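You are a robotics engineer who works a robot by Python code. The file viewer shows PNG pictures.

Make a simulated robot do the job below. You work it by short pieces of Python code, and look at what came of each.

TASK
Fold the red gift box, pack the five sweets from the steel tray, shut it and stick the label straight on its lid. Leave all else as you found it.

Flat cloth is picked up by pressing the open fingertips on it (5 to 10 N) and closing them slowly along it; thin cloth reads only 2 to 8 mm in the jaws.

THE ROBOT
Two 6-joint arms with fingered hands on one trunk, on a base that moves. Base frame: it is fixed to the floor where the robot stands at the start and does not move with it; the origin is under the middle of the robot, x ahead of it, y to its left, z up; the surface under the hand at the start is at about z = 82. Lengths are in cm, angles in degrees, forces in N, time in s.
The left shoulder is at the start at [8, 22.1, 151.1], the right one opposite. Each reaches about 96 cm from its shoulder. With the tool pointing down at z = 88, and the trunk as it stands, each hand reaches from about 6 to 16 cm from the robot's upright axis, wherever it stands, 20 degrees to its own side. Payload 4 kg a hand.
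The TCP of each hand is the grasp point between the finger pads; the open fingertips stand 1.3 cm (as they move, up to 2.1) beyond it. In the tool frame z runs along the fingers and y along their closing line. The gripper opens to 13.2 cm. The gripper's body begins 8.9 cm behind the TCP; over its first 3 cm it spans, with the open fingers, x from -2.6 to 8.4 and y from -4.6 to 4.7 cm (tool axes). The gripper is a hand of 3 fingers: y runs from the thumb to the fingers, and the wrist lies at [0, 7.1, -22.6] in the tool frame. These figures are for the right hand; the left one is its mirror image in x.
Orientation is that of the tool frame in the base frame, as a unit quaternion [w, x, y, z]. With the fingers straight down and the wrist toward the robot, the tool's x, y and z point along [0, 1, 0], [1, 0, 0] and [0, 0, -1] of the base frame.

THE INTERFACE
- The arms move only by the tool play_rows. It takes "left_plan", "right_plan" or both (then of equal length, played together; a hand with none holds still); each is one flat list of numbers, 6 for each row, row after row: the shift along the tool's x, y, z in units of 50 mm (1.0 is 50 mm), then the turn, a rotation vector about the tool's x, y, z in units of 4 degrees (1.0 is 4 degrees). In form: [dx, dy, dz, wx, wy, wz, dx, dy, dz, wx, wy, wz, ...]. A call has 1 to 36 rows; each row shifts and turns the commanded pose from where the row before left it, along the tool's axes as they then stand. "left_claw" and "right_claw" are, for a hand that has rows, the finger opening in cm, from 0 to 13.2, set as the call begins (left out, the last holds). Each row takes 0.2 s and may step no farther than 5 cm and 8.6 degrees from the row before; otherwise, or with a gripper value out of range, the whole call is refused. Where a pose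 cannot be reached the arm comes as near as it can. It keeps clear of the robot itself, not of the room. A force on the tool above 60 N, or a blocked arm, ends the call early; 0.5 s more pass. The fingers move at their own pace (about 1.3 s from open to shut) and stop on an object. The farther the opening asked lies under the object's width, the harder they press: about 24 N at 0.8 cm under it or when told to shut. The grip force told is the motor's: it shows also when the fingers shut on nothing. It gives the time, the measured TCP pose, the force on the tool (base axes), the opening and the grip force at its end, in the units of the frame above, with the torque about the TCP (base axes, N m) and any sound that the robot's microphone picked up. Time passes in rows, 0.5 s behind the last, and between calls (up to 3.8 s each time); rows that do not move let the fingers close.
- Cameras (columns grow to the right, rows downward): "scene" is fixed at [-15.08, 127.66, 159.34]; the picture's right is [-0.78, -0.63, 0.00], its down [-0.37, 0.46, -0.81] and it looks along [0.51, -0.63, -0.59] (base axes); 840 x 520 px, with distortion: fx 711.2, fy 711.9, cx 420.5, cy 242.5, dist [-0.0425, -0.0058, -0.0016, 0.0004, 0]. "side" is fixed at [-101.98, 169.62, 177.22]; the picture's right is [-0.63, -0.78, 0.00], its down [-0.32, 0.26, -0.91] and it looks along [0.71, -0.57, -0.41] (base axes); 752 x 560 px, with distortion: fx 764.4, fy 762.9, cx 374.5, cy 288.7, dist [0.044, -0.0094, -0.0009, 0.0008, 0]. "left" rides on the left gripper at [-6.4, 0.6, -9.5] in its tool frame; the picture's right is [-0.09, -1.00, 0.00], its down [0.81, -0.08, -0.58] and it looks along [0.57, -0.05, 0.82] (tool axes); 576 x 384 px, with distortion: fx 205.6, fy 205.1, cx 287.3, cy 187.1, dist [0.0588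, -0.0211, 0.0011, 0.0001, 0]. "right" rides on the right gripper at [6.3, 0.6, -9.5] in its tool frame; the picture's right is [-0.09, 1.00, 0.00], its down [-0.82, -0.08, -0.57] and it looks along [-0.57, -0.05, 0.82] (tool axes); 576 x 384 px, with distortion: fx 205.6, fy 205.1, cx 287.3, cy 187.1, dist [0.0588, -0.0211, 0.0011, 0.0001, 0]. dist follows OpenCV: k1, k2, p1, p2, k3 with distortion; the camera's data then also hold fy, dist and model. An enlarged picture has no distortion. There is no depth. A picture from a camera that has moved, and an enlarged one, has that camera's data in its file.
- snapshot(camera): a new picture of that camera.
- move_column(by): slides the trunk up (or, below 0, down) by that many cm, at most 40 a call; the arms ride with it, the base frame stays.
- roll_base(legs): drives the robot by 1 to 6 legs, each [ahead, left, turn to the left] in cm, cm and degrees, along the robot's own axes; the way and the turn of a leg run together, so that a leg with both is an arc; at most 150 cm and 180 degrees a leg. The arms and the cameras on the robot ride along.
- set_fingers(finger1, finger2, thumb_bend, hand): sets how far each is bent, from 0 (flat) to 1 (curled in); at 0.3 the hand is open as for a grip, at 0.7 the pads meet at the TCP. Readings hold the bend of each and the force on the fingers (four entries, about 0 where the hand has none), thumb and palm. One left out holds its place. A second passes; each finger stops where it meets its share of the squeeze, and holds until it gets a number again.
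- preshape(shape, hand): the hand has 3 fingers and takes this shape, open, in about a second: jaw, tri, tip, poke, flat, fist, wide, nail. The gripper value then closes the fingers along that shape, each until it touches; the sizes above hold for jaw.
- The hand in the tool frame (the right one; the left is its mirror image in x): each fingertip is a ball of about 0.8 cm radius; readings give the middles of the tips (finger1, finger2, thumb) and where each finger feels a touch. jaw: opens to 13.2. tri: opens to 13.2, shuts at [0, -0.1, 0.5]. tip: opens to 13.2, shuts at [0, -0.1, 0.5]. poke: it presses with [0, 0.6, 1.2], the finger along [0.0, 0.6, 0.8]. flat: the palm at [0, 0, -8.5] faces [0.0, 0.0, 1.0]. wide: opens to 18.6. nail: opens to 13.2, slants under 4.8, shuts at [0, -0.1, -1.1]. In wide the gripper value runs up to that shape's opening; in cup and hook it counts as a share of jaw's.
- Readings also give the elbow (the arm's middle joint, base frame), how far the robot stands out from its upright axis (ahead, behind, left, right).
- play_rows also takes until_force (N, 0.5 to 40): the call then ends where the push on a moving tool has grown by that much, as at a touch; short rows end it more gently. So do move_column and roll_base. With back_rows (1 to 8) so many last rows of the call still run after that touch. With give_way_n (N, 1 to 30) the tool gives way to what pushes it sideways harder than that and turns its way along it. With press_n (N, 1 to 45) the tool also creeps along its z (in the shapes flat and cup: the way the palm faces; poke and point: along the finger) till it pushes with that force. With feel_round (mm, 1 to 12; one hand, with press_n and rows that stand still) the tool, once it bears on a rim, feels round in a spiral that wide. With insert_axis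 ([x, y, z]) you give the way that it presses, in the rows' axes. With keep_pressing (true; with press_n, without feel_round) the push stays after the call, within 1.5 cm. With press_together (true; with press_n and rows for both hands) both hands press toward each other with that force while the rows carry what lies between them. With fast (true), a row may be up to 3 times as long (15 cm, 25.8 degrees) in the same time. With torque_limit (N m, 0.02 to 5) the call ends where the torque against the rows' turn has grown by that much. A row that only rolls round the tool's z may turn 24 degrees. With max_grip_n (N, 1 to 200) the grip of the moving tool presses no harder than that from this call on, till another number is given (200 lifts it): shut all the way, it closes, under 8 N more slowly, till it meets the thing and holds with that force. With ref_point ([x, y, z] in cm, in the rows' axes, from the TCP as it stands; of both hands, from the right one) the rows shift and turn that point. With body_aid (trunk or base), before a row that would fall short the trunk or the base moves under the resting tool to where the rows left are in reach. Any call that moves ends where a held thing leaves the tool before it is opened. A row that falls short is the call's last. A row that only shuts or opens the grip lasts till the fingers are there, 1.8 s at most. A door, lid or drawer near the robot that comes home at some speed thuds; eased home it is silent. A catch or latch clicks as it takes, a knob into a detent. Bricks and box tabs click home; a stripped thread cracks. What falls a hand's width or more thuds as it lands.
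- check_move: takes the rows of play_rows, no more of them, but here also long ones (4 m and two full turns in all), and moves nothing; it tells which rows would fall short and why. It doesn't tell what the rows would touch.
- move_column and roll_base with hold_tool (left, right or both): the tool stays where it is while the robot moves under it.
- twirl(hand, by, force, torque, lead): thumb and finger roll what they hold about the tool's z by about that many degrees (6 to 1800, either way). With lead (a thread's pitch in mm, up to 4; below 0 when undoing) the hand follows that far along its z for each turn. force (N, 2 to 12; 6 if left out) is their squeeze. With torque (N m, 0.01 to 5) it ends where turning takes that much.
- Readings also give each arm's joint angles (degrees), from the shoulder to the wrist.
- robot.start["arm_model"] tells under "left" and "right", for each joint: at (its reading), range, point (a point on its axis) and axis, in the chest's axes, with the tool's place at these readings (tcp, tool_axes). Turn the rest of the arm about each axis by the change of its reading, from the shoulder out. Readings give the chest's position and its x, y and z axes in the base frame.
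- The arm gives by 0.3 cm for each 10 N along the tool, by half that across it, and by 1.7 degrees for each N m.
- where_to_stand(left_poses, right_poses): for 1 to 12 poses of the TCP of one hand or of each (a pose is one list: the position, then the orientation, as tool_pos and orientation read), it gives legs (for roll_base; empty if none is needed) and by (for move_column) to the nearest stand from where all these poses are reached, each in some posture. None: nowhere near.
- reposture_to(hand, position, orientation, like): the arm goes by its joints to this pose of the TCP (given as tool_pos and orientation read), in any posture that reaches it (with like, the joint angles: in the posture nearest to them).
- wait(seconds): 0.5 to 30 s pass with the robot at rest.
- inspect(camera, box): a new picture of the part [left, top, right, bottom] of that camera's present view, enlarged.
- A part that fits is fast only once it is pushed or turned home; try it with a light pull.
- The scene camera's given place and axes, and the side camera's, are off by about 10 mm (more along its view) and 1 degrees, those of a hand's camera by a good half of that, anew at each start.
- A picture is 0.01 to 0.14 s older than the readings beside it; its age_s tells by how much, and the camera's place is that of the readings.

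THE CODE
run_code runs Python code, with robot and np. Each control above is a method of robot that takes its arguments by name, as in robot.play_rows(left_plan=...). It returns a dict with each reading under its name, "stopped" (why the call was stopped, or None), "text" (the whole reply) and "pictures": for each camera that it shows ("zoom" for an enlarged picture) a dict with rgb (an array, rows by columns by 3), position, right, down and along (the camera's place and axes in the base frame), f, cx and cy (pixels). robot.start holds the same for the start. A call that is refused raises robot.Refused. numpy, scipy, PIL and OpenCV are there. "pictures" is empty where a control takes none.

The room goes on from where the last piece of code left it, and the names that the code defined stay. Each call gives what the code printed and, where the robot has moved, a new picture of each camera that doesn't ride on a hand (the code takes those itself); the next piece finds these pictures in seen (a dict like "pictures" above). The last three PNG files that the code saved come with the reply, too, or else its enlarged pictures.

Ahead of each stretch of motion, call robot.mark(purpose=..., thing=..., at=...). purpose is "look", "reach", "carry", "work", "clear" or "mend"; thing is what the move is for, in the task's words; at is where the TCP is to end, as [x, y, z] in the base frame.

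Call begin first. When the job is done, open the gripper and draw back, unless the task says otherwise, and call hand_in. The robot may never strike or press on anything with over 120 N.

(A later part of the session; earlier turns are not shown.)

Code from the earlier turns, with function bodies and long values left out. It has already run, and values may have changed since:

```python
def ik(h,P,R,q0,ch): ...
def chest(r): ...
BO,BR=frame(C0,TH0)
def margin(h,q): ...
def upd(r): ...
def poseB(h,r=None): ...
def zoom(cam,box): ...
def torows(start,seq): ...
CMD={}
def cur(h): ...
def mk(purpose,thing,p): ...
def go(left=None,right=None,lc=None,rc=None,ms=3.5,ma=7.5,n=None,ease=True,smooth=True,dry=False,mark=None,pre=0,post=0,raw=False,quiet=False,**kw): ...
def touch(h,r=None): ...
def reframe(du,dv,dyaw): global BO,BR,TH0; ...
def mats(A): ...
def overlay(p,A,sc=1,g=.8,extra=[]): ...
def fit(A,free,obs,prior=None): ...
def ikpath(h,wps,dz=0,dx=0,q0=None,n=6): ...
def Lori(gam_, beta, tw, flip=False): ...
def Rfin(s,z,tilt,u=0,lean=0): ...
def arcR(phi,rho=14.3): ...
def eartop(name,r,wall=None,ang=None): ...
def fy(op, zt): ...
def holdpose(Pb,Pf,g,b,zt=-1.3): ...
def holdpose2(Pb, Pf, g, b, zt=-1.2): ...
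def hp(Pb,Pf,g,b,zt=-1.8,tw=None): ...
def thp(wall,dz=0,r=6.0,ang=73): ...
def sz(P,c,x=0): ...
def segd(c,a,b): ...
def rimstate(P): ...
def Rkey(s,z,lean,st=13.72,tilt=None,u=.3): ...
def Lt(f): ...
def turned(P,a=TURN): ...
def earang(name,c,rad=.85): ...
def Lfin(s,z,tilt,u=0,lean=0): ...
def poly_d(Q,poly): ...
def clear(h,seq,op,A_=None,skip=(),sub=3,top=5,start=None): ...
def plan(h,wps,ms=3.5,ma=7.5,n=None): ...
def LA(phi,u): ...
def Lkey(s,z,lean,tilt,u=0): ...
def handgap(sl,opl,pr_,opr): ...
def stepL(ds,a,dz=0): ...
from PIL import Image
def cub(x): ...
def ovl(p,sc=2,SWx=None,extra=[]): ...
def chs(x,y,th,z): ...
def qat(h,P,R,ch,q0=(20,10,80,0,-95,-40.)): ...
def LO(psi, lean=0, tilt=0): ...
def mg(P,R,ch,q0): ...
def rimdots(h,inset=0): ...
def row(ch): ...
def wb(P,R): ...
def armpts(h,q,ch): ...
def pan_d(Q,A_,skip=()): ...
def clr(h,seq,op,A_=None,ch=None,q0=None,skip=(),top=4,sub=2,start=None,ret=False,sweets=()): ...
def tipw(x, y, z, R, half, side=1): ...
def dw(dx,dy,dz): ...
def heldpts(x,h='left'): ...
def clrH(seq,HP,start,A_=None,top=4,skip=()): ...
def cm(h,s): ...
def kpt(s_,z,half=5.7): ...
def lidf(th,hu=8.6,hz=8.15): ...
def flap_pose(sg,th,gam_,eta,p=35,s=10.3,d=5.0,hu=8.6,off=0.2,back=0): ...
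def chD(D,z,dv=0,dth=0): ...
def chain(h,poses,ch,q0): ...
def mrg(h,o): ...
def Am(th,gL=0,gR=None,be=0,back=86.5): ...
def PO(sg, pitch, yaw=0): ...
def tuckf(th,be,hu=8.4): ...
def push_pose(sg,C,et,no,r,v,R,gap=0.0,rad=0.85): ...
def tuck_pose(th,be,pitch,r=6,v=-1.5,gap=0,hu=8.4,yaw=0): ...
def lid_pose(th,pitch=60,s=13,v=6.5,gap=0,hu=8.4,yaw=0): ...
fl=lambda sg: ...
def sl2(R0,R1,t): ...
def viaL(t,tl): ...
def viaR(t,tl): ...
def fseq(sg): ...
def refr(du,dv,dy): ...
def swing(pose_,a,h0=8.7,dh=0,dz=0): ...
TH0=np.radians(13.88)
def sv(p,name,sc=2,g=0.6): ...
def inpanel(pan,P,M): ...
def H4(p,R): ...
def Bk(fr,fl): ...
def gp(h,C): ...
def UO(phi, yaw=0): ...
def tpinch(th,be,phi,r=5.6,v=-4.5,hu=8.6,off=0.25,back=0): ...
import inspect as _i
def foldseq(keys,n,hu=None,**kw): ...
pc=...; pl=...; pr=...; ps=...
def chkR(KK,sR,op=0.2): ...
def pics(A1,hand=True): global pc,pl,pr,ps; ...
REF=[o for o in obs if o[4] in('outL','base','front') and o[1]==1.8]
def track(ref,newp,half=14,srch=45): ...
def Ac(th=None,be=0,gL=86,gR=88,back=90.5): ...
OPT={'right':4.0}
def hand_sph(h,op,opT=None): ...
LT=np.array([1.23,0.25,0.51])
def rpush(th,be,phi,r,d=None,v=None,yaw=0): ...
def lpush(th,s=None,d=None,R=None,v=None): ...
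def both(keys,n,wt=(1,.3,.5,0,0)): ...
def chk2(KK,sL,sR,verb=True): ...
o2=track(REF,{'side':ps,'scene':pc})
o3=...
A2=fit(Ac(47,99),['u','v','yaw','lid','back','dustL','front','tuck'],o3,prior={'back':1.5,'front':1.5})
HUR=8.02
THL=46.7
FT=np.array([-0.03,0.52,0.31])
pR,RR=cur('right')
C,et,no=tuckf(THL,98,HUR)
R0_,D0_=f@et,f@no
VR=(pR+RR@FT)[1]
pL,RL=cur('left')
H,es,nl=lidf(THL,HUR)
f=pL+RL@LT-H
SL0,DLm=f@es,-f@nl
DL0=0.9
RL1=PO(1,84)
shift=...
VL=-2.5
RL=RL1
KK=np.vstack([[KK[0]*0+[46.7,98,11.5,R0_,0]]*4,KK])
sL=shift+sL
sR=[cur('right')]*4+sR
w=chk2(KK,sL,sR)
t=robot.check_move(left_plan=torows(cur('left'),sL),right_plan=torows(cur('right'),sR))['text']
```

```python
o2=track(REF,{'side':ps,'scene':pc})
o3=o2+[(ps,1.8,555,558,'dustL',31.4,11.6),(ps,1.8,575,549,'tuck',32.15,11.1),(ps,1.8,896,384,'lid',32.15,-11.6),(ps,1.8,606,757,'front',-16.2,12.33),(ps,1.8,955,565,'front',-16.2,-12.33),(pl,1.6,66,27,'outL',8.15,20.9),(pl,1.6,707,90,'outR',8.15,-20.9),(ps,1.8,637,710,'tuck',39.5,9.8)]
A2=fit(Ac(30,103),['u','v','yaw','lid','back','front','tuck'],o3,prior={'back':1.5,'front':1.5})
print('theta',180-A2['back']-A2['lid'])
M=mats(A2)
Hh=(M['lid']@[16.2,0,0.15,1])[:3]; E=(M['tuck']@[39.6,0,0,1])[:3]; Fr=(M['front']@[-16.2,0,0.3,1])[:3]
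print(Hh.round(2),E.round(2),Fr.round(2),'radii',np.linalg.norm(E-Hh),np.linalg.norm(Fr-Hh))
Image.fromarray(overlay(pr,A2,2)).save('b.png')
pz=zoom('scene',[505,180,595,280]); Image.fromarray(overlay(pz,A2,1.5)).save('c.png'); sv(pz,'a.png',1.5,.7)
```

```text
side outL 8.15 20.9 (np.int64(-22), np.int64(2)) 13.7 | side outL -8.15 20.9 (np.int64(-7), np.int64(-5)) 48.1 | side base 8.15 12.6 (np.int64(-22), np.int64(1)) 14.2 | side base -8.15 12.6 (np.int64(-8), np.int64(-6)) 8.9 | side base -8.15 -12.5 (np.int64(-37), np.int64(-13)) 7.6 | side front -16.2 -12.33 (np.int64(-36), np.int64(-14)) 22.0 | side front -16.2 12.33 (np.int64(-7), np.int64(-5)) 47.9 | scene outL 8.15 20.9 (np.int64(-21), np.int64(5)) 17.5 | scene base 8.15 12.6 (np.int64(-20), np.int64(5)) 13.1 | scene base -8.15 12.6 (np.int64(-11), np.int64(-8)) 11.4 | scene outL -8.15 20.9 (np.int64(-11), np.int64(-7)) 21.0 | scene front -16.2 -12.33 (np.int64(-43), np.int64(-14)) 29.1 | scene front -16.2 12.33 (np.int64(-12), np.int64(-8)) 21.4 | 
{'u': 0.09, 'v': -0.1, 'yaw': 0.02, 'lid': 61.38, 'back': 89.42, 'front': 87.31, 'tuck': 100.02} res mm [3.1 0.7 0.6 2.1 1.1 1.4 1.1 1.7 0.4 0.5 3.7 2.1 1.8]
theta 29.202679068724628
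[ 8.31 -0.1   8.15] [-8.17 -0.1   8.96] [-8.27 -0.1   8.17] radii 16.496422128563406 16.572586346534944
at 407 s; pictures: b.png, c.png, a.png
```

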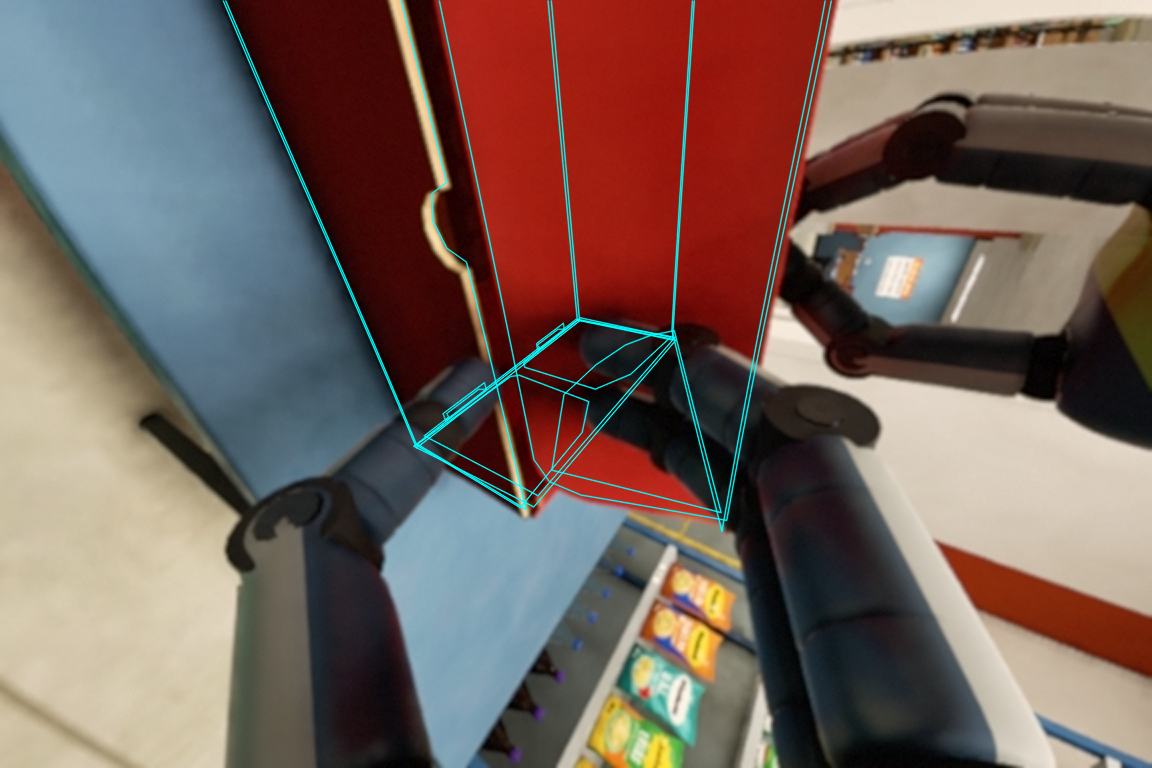

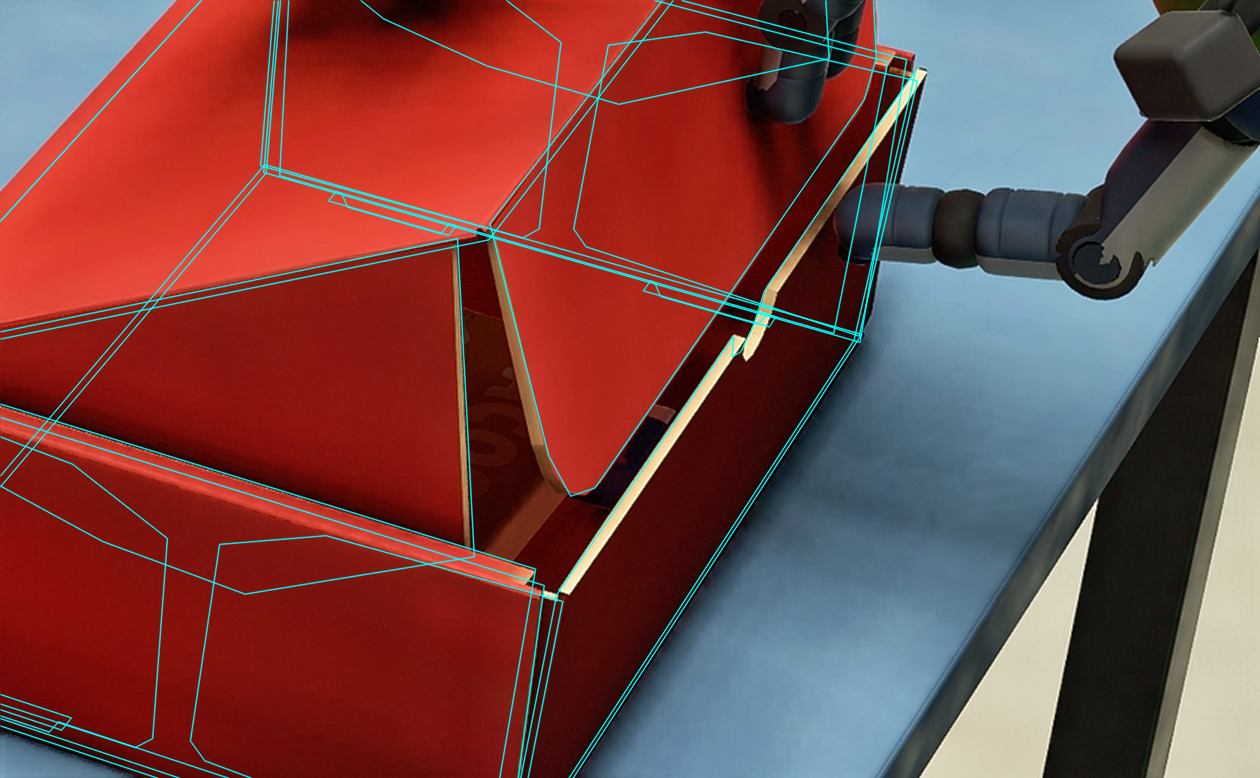

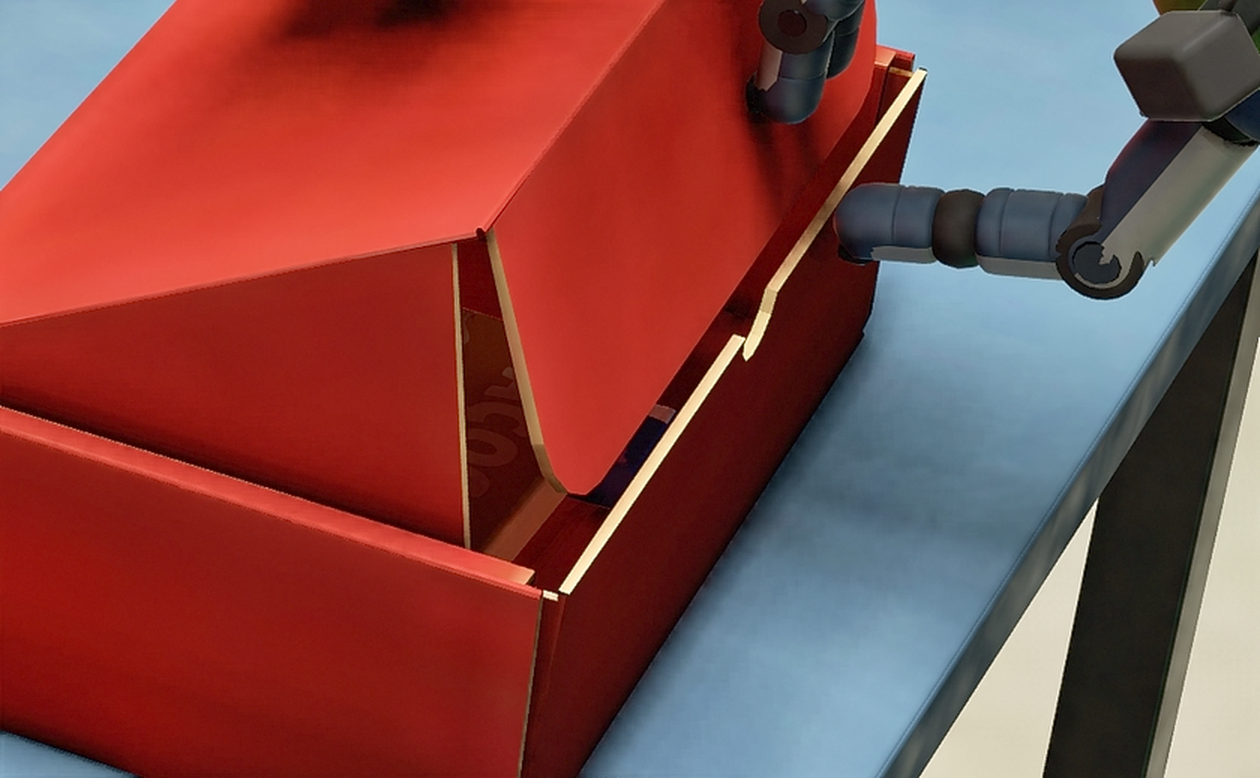

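```python
reframe(0.09,-0.1,0.0)
HUR=8.2; THL=29.2
A=dict(A2,u=0,v=0,yaw=0)
def Ac(th=None,be=0,gL=87,gR=88,back=89.5): return Am(THL if th is None else th,gL,gR,be,back)
FT=np.array([0,0.44,0.24])
pR,RR=cur('right'); C,et,no=tuckf(THL,100.5,HUR); f=pR+RR@FT-C; R0_,D0_=f@et,f@no; VR=(pR+RR@FT)[1]; print('r,d,v',R0_,D0_,VR)
pL,RL=cur('left'); H,es,nl=lidf(THL,HUR); f=pL+RL@LT-H; SL0,DLc=f@es,-f@nl; VL=(pL+RL@LT)[1]; print('s,d,v',SL0,DLc,VL)
pLm,RLm=poseB('left'); DLm=-(pLm+RLm@LT-H)@nl; print('meas d',DLm)
DL0=DLc-(DLm-0.85); print('DL0',DL0)
KK=np.array([[29.2,100.5,34,R0_,0],[29.2,100.5,34,R0_,0],[29.2,103,34,R0_,0],[29,105.3,34,R0_,0],[28,105.5,33.5,R0_,0],[26.8,105.5,33,R0_,0],[25.5,105.5,32.5,R0_,0],[24.2,105,32,R0_,0],[23,104.5,31.5,R0_-.05,0],[22.3,104,31,R0_-.1,0]])
sL=[lpush(k[0]) for k in KK]; sL[0]=lpush(29.2,d=(DL0+DLc)/2); sR=[rpush(k[0],k[1],k[2],k[3]) for k in KK]
OPT['right']=8.0
w=chk2(KK,sL,sR)
t=robot.check_move(left_plan=torows(cur('left'),sL),right_plan=torows(cur('right'),sR))['text']; print(t[:60])
if w[:,:2].min()>5 and w[:,2].max()<.1 and w[:,3:6].min()>0.25 and t.startswith('every row') and 0.4<DL0<1.0:
    mk('work','lid of the gift box',sL[-1][0])
    r=upd(robot.set_fingers(thumb_bend=0.46,hand='right')); print(r['right_bend'],r['right_fingertips'],r['right_finger forces'])
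    r=go(left=sL,right=sR,raw=True,post=1,until_force=12,mark=('work','lid of the gift box','left'))
    print(r['right_fingertips'],touch('right'),touch('left'))
    pics(Ac(22,104)); pz=zoom('scene',[505,180,595,280]); sv(pz,'c.png',1.5,.7)
```

```text
r,d,v 4.127830779972494 0.9164790051686209 -3.842099751085182
s,d,v 9.135882034196062 1.0484220423057364 -2.399999999999998
meas d 1.2569242391992288
DL0 0.6414978031065076
[ 29.2 100.5  34.    4.1   0. ] [ 1.8 -2.6 14. ] [-8.4 -3.8 12.1] 38 19 0.01 tuck (4.8, 'fmid') front (1.2, 'ttip') tuck ftip 0.2 gap 6.6 [-32, -4, 98, -10, -81, 37]
[ 29.2 100.5  34.    4.1   0. ] [ 1.7 -2.6 13.8] [-8.4 -3.8 12.1] 38 19 0.01 tuck (4.7, 'fmid') front (1.2, 'ttip') tuck ftip 0.2 gap 6.4 [-32, -4, 98, -10, -81, 37]
[ 29.2 103.   34.    4.1   0. ] [ 1.7 -2.6 13.8] [-8.2 -3.8 12. ] 38 19 0.0 tuck (4.7, 'fmid') front (1.1, 'ttip') tuck ftip 0.1 gap 6.3 [-32, -4, 97, -10, -80, 37]
[ 29.  105.3  34.    4.1   0. ] [ 1.7 -2.6 13.8] [-8.1 -3.8 11.9] 38 19 0.0 tuck (4.7, 'fmid') front (1.0, 'ttip') tuck ftip 0.1 gap 6.2 [-32, -4, 97, -10, -80, 37]
[ 28.  105.5  33.5   4.1   0. ] [ 1.6 -2.6 13.6] [-8.2 -3.8 11.6] 38 19 0.0 tuck (4.8, 'fmid') front (1.0, 'ttip') tuck ftip 0.1 gap 6.1 [-32, -4, 96, -10, -79, 37]
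[ 26.8 105.5  33.    4.1   0. ] [ 1.5 -2.6 13.5] [-8.2 -3.8 11.3] 39 19 0.0 tuck (4.8, 'fmid') front (1.0, 'ttip') tuck ftip 0.0 gap 6.1 [-33, -4, 96, -10, -78, 38]
[ 25.5 105.5  32.5   4.1   0. ] [ 1.4 -2.6 13.3] [-8.3 -3.8 10.9] 39 18 0.01 tuck (4.9, 'fmid') front (1.1, 'ttip') tuck ftip 0.0 gap 6.1 [-33, -5, 95, -11, -77, 38]
[ 24.2 105.   32.    4.1   0. ] [ 1.3 -2.6 13.1] [-8.4 -3.8 10.5] 39 18 0.01 tuck (5.0, 'fmid') lid (1.1, 'fmid') tuck ftip 0.0 gap 6.2 [-33, -5, 95, -11, -76, 39]
[ 23.  104.5  31.5   4.1   0. ] [ 1.2 -2.6 12.9] [-8.5 -3.8 10.3] 39 18 0.0 tuck (5.1, 'fmid') lid (1.0, 'fmid') tuck ftip 0.0 gap 6.2 [-33, -5, 94, -12, -75, 39]
[ 22.3 104.   31.    4.    0. ] [ 1.2 -2.6 12.8] [-8.5 -3.8 10.1] 39 18 0.0 tuck (5.1, 'fmid') lid (1.0, 'fmid') tuck ftip 0.0 gap 6.2 [-33, -5, 94, -12, -74, 39]
every row is in reach
left fingertips at the last pose, as n
[0.72, 0.72, 0.46] [[1.18, 0.49, 0.22], [-1.21, 0.38, 0.25], [0.03, -4.87, 0.37]] [1.6, 1.5, 0.0, 0.1, 0.1, 0.0]
t 410.6 stopped None | chest z 151.95 | []
  left [ 1.35 -2.59 13.21] z [ 0.11  0.   -0.99] y [0. 1. 0.] F [2.3 0.6 4. ] open 0.01 ff [0.0, 0.1, 0.0, 0.0, 0.1, 0.0] q [-20, 28, 63, 38, -76, 99]
     tips [[2.52, -2.17, 12.92], [0.21, -2.4, 12.69], [1.38, -2.85, 13.03]]
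  right [-8.69 -3.97 10.06] z [ 0.86  0.   -0.52] y [0.52 0.01 0.86] F [-3.6  0.4  0.1] open 3.84 ff [1.6, 1.9, 0.1, 0.0, 0.0, 0.0] q [-34, -6, 95, -12, -74, 39]
     tips [[-8.33, -2.76, 10.24], [-8.35, -5.14, 10.18], [-10.89, -3.96, 5.7]]
[[1.2, 0.35, 0.22], [-1.18, 0.27, 0.23], [0.03, -4.87, 0.37]] [([-7.43, -2.83, 10.09], [0.9, -0.06, -0.16]), ([-7.57, -5.15, 9.99], [0.77, -0.0, -0.19]), None] None
at 411 s; pictures: scene, side, b.png, a.png, c.png
```

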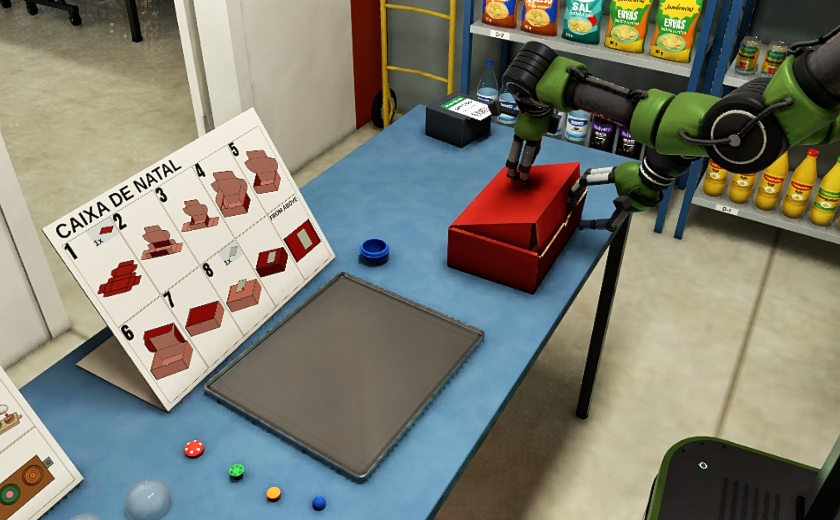

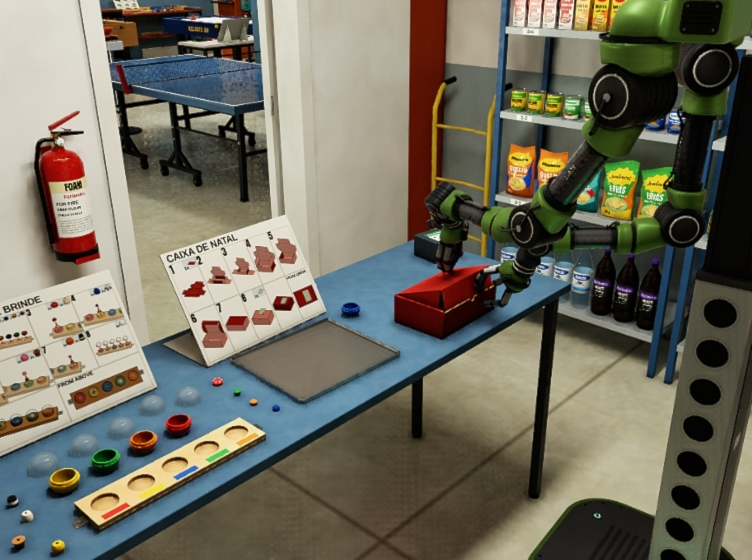

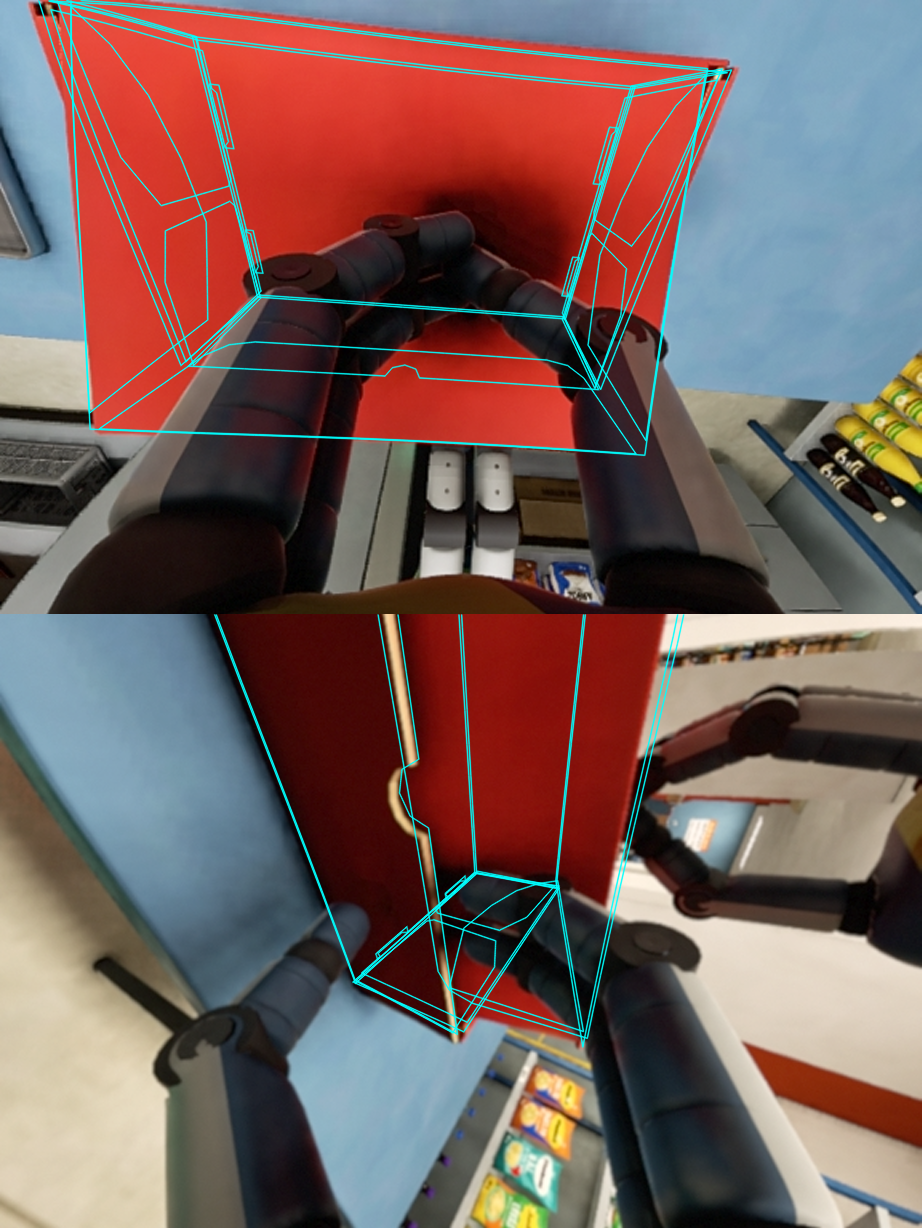

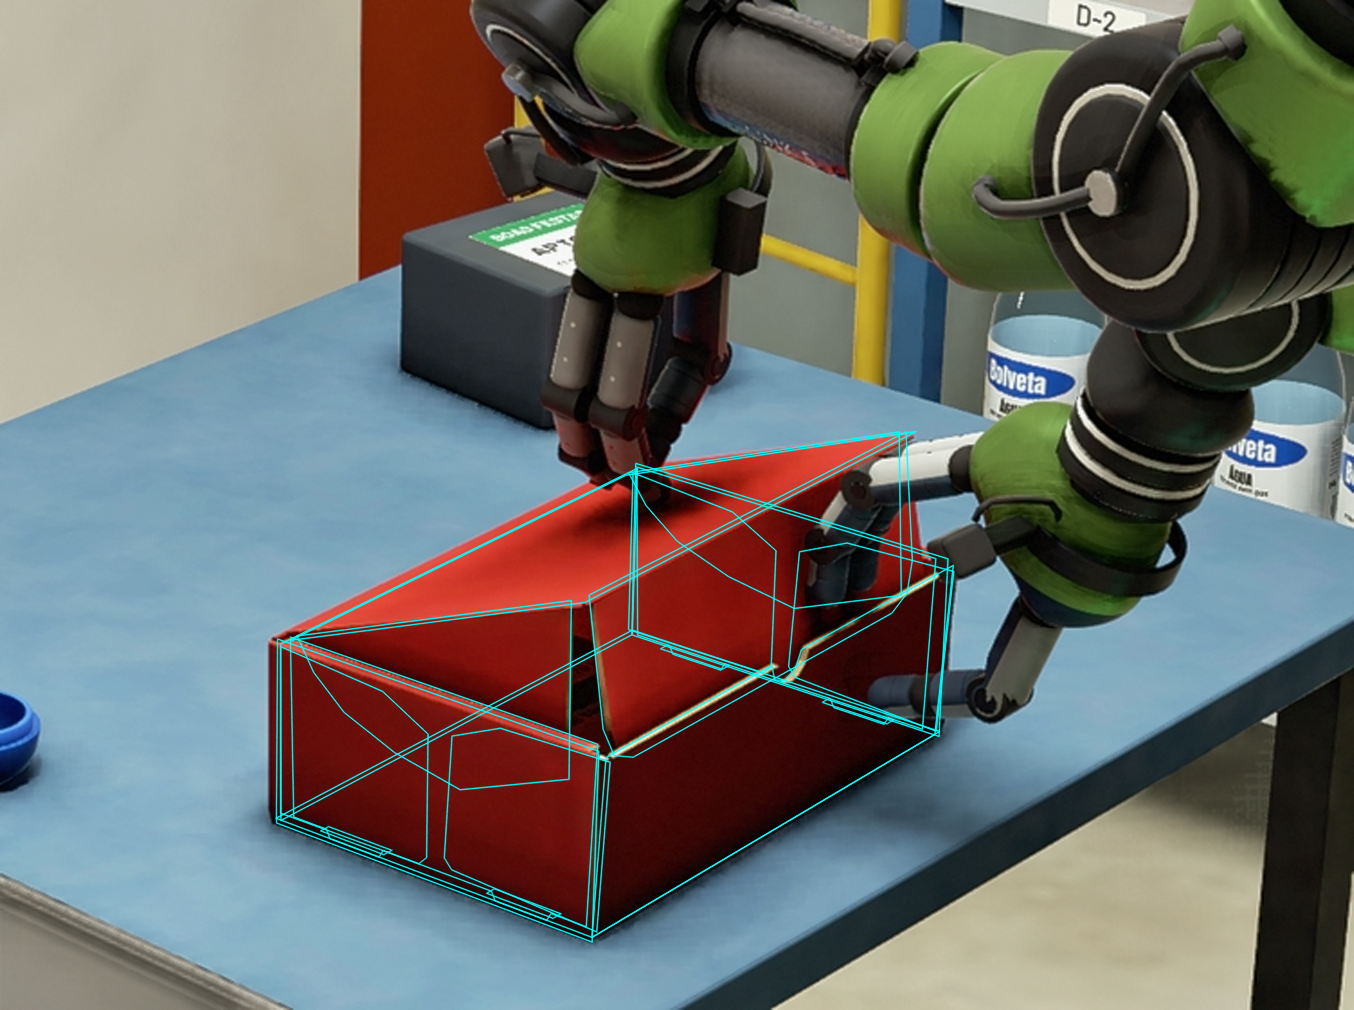

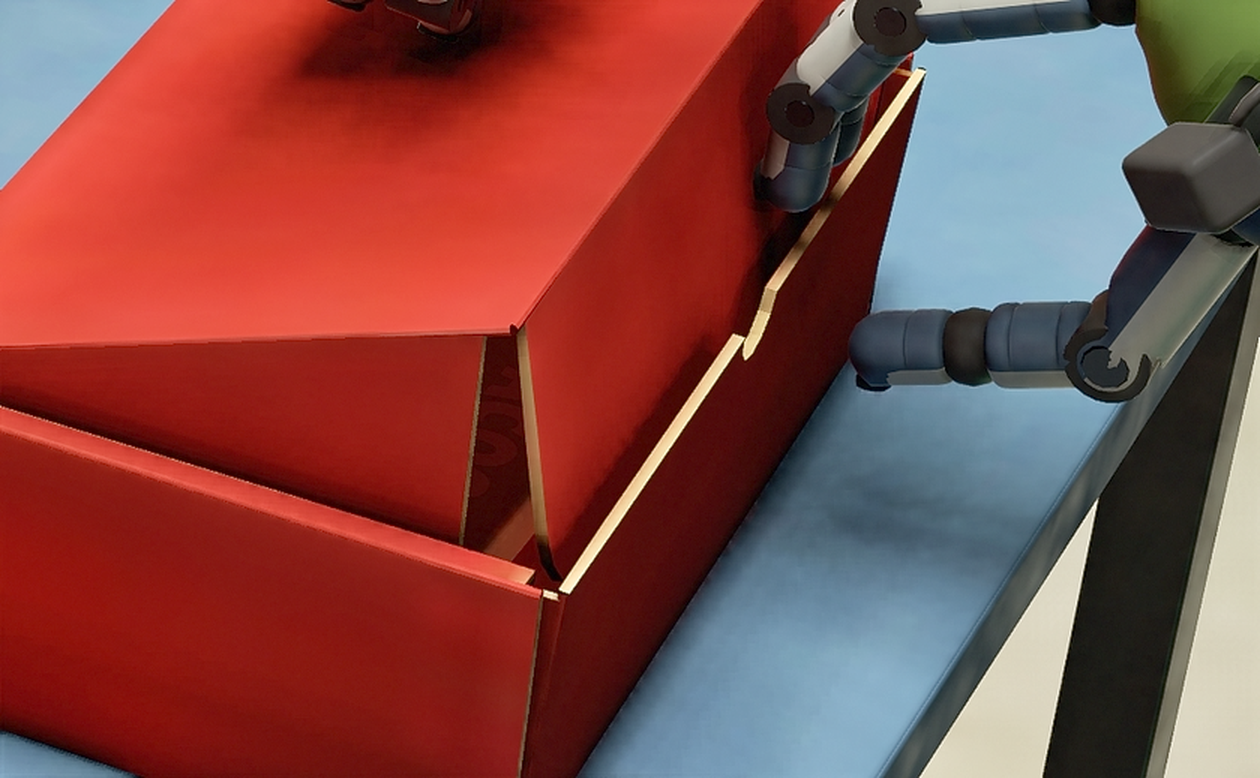

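```python
pz=zoom('scene',[415,85,505,150]); sv(pz,'a.png',1.4,.8)
pz2=zoom('side',[405,220,475,270]); sv(pz2,'b.png',1.4,.8)
pz3=zoom('scene',[190,190,340,330]); sv(pz3,'c.png',1.4,.9)
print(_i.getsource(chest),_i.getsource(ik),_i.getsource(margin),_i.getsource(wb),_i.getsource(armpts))
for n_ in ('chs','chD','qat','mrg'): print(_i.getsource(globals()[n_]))
```

```text
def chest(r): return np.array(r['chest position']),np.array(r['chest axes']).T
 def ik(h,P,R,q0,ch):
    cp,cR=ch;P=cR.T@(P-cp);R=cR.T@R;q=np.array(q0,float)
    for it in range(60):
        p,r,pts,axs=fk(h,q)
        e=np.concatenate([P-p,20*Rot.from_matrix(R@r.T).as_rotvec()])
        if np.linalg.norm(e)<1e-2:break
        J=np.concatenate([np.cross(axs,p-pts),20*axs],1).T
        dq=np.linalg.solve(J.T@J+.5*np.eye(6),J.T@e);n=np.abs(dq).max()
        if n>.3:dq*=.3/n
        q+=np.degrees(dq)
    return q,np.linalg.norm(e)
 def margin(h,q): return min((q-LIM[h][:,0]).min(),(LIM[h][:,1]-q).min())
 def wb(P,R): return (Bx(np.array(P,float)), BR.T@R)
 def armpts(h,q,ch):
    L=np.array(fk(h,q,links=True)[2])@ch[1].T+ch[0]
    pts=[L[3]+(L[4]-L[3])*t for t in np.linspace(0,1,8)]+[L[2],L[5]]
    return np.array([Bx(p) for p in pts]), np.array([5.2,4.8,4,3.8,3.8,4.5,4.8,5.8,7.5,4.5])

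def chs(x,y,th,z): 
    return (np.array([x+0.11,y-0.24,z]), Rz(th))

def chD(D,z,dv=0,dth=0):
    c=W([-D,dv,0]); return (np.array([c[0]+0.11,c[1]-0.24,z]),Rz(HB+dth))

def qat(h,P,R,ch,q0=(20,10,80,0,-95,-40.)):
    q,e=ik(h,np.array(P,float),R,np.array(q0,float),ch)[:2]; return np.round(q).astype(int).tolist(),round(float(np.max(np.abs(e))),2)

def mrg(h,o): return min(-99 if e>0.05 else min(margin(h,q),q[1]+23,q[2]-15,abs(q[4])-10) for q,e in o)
at 411 s; pictures: a.png, b.png, c.png
```

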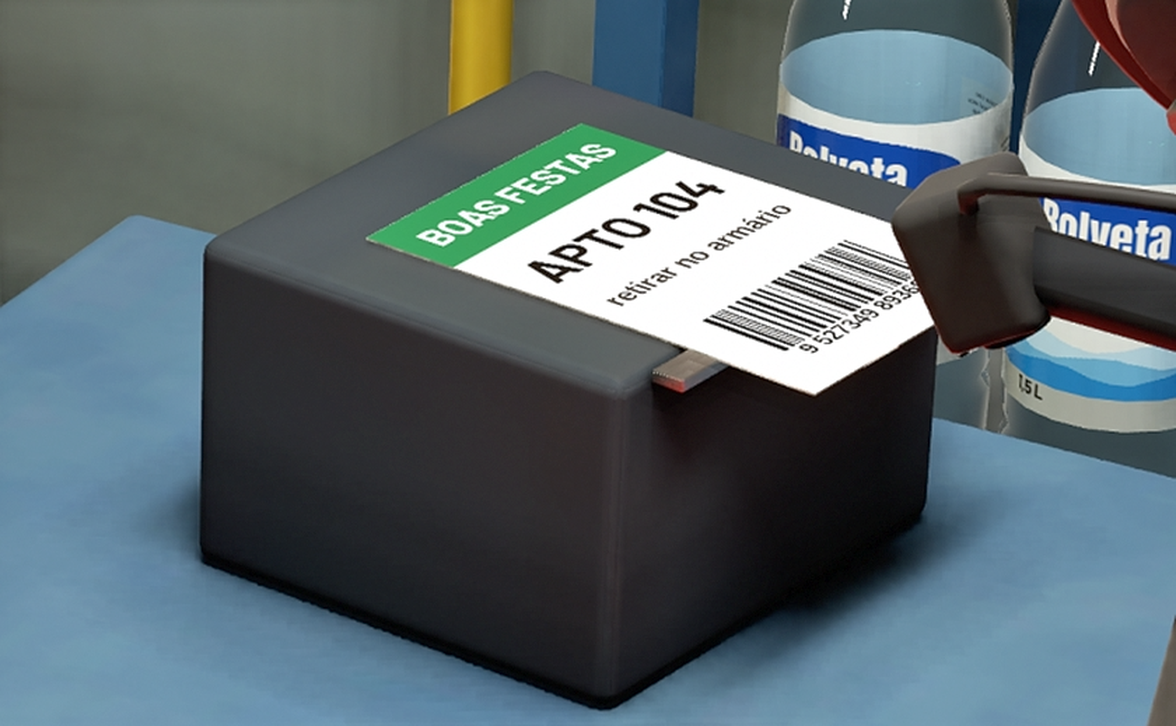

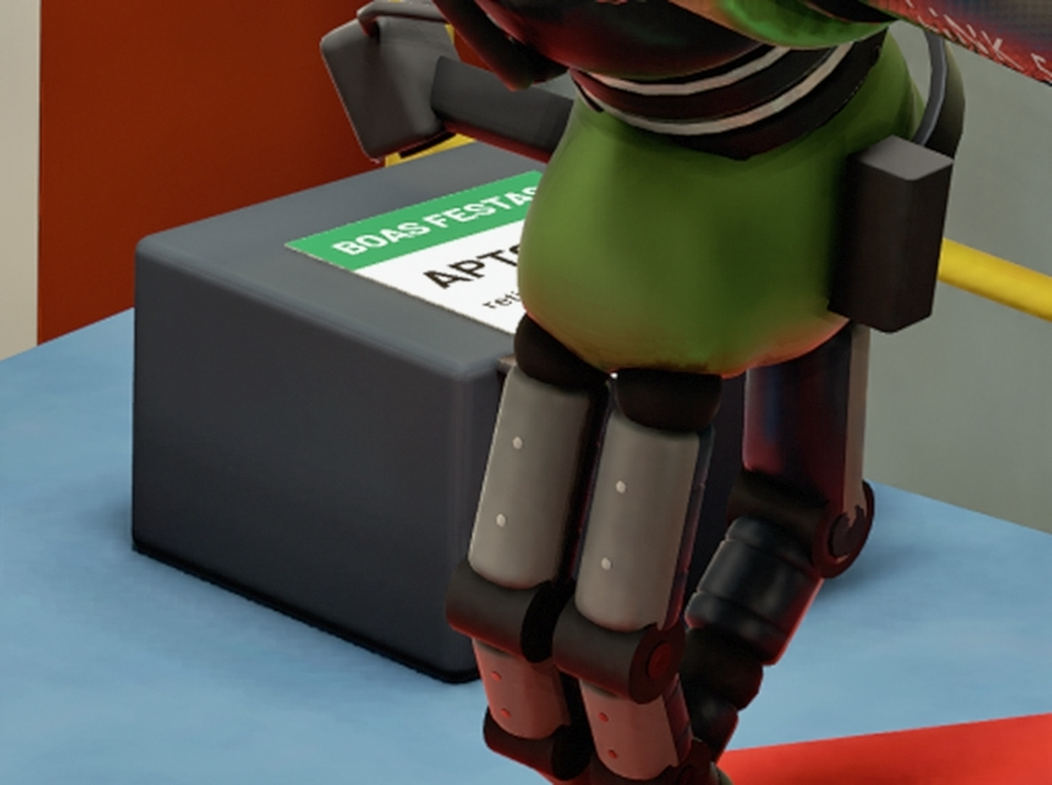

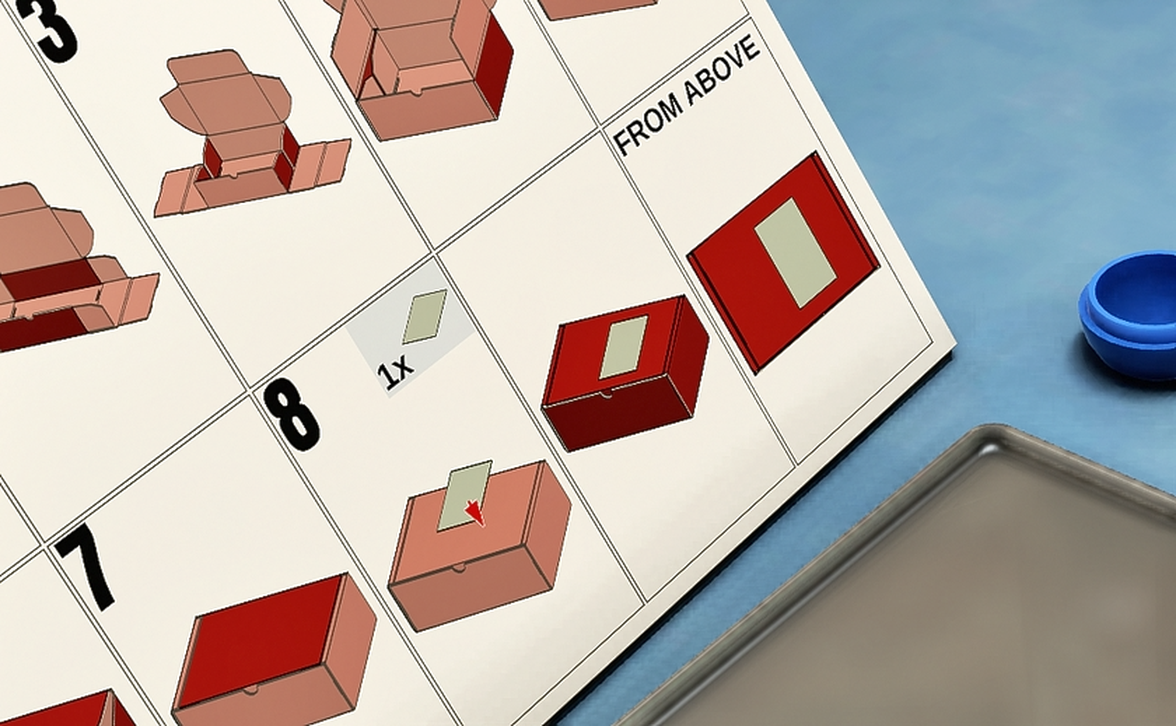

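```python
pR,RR=cur('right')
ths=np.array([22,21.3,19.5,17,14,11,8,5,2.5,0.5,-1,-2.2,-3.0])
sL=[lpush(t_) for t_ in ths]
offs=np.array([[-.45,0,.1],[-.9,0,.2],[-1.35,-.1,.3],[-1.75,-.3,.45],[-2.1,-.55,.6],[-2.4,-.85,.8],[-2.6,-1.2,1.0],[-2.8,-1.55,1.2],[-2.9,-1.9,1.4],[-3,-2.25,1.6],[-3.05,-2.6,1.8],[-3.1,-2.9,2.0],[-3.1,-3.1,2.1]])
sR=[(pR+o,RR) for o in offs]
KK=np.array([[t_,90+t_*0.6,0,0,0] for t_ in ths])
w=chk2(KK,sL,sR,False); print(w.min(0).round(2),w.max(0).round(2),sL[0][0].round(2),sL[-1][0].round(2))
t=robot.check_move(left_plan=torows(cur('left'),sL),right_plan=torows(cur('right'),sR))['text']; print(t[:60])
if w[:,:2].min()>5 and w[:,2].max()<.1 and w[:,3:6].min()>0.25 and t.startswith('every row'):
    r=go(left=sL,right=sR,raw=True,post=2,until_force=13,mark=('work','lid of the gift box','left'))
    print(touch('left'))
    pics(Ac(0,90)); pz=zoom('scene',[440,150,600,300]); sv(pz,'c.png',1.5,.7)
```

```text
[39.29 10.88  0.    5.1   1.3   6.6   0.44] [4.427e+01 1.723e+01 1.000e-02 5.600e+00 4.200e+00 7.900e+00 5.070e+00] [ 1.14 -2.65 12.8 ] [ 0.21 -2.65  8.95]
every row is in reach
left fingertips at the last pose, as n
t 411.7 stopped stopped in row 4 (right hand): the held thing left the tool; the commanded pose is now the measured one | chest z 152.01 | []
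  left [ 1.13 -2.61 12.93] z [ 0.11  0.   -0.99] y [0. 1. 0.] F [-0.2  0.4 -1.2] open 0.01 ff [0.0, 0.0, 0.1, 0.0, 0.0, 0.1] q [-20, 28, 63, 38, -76, 99]
     tips [[2.3, -2.2, 12.63], [-0.05, -2.38, 12.31], [1.16, -2.87, 12.75]]
  right [-9.26 -3.97  9.96] z [ 0.86  0.   -0.51] y [0.51 0.   0.86] F [ 0.2 -0.5  0.5] open 4.08 ff [0.0, 0.0, 0.0, 0.1, 0.0, 0.1] q [-34, -7, 96, -12, -74, 40]
     tips [[-8.63, -2.76, 10.29], [-8.61, -5.23, 10.15], [-11.45, -3.96, 5.59]]
None
at 412 s; pictures: scene, side, b.png, a.png, c.png
```

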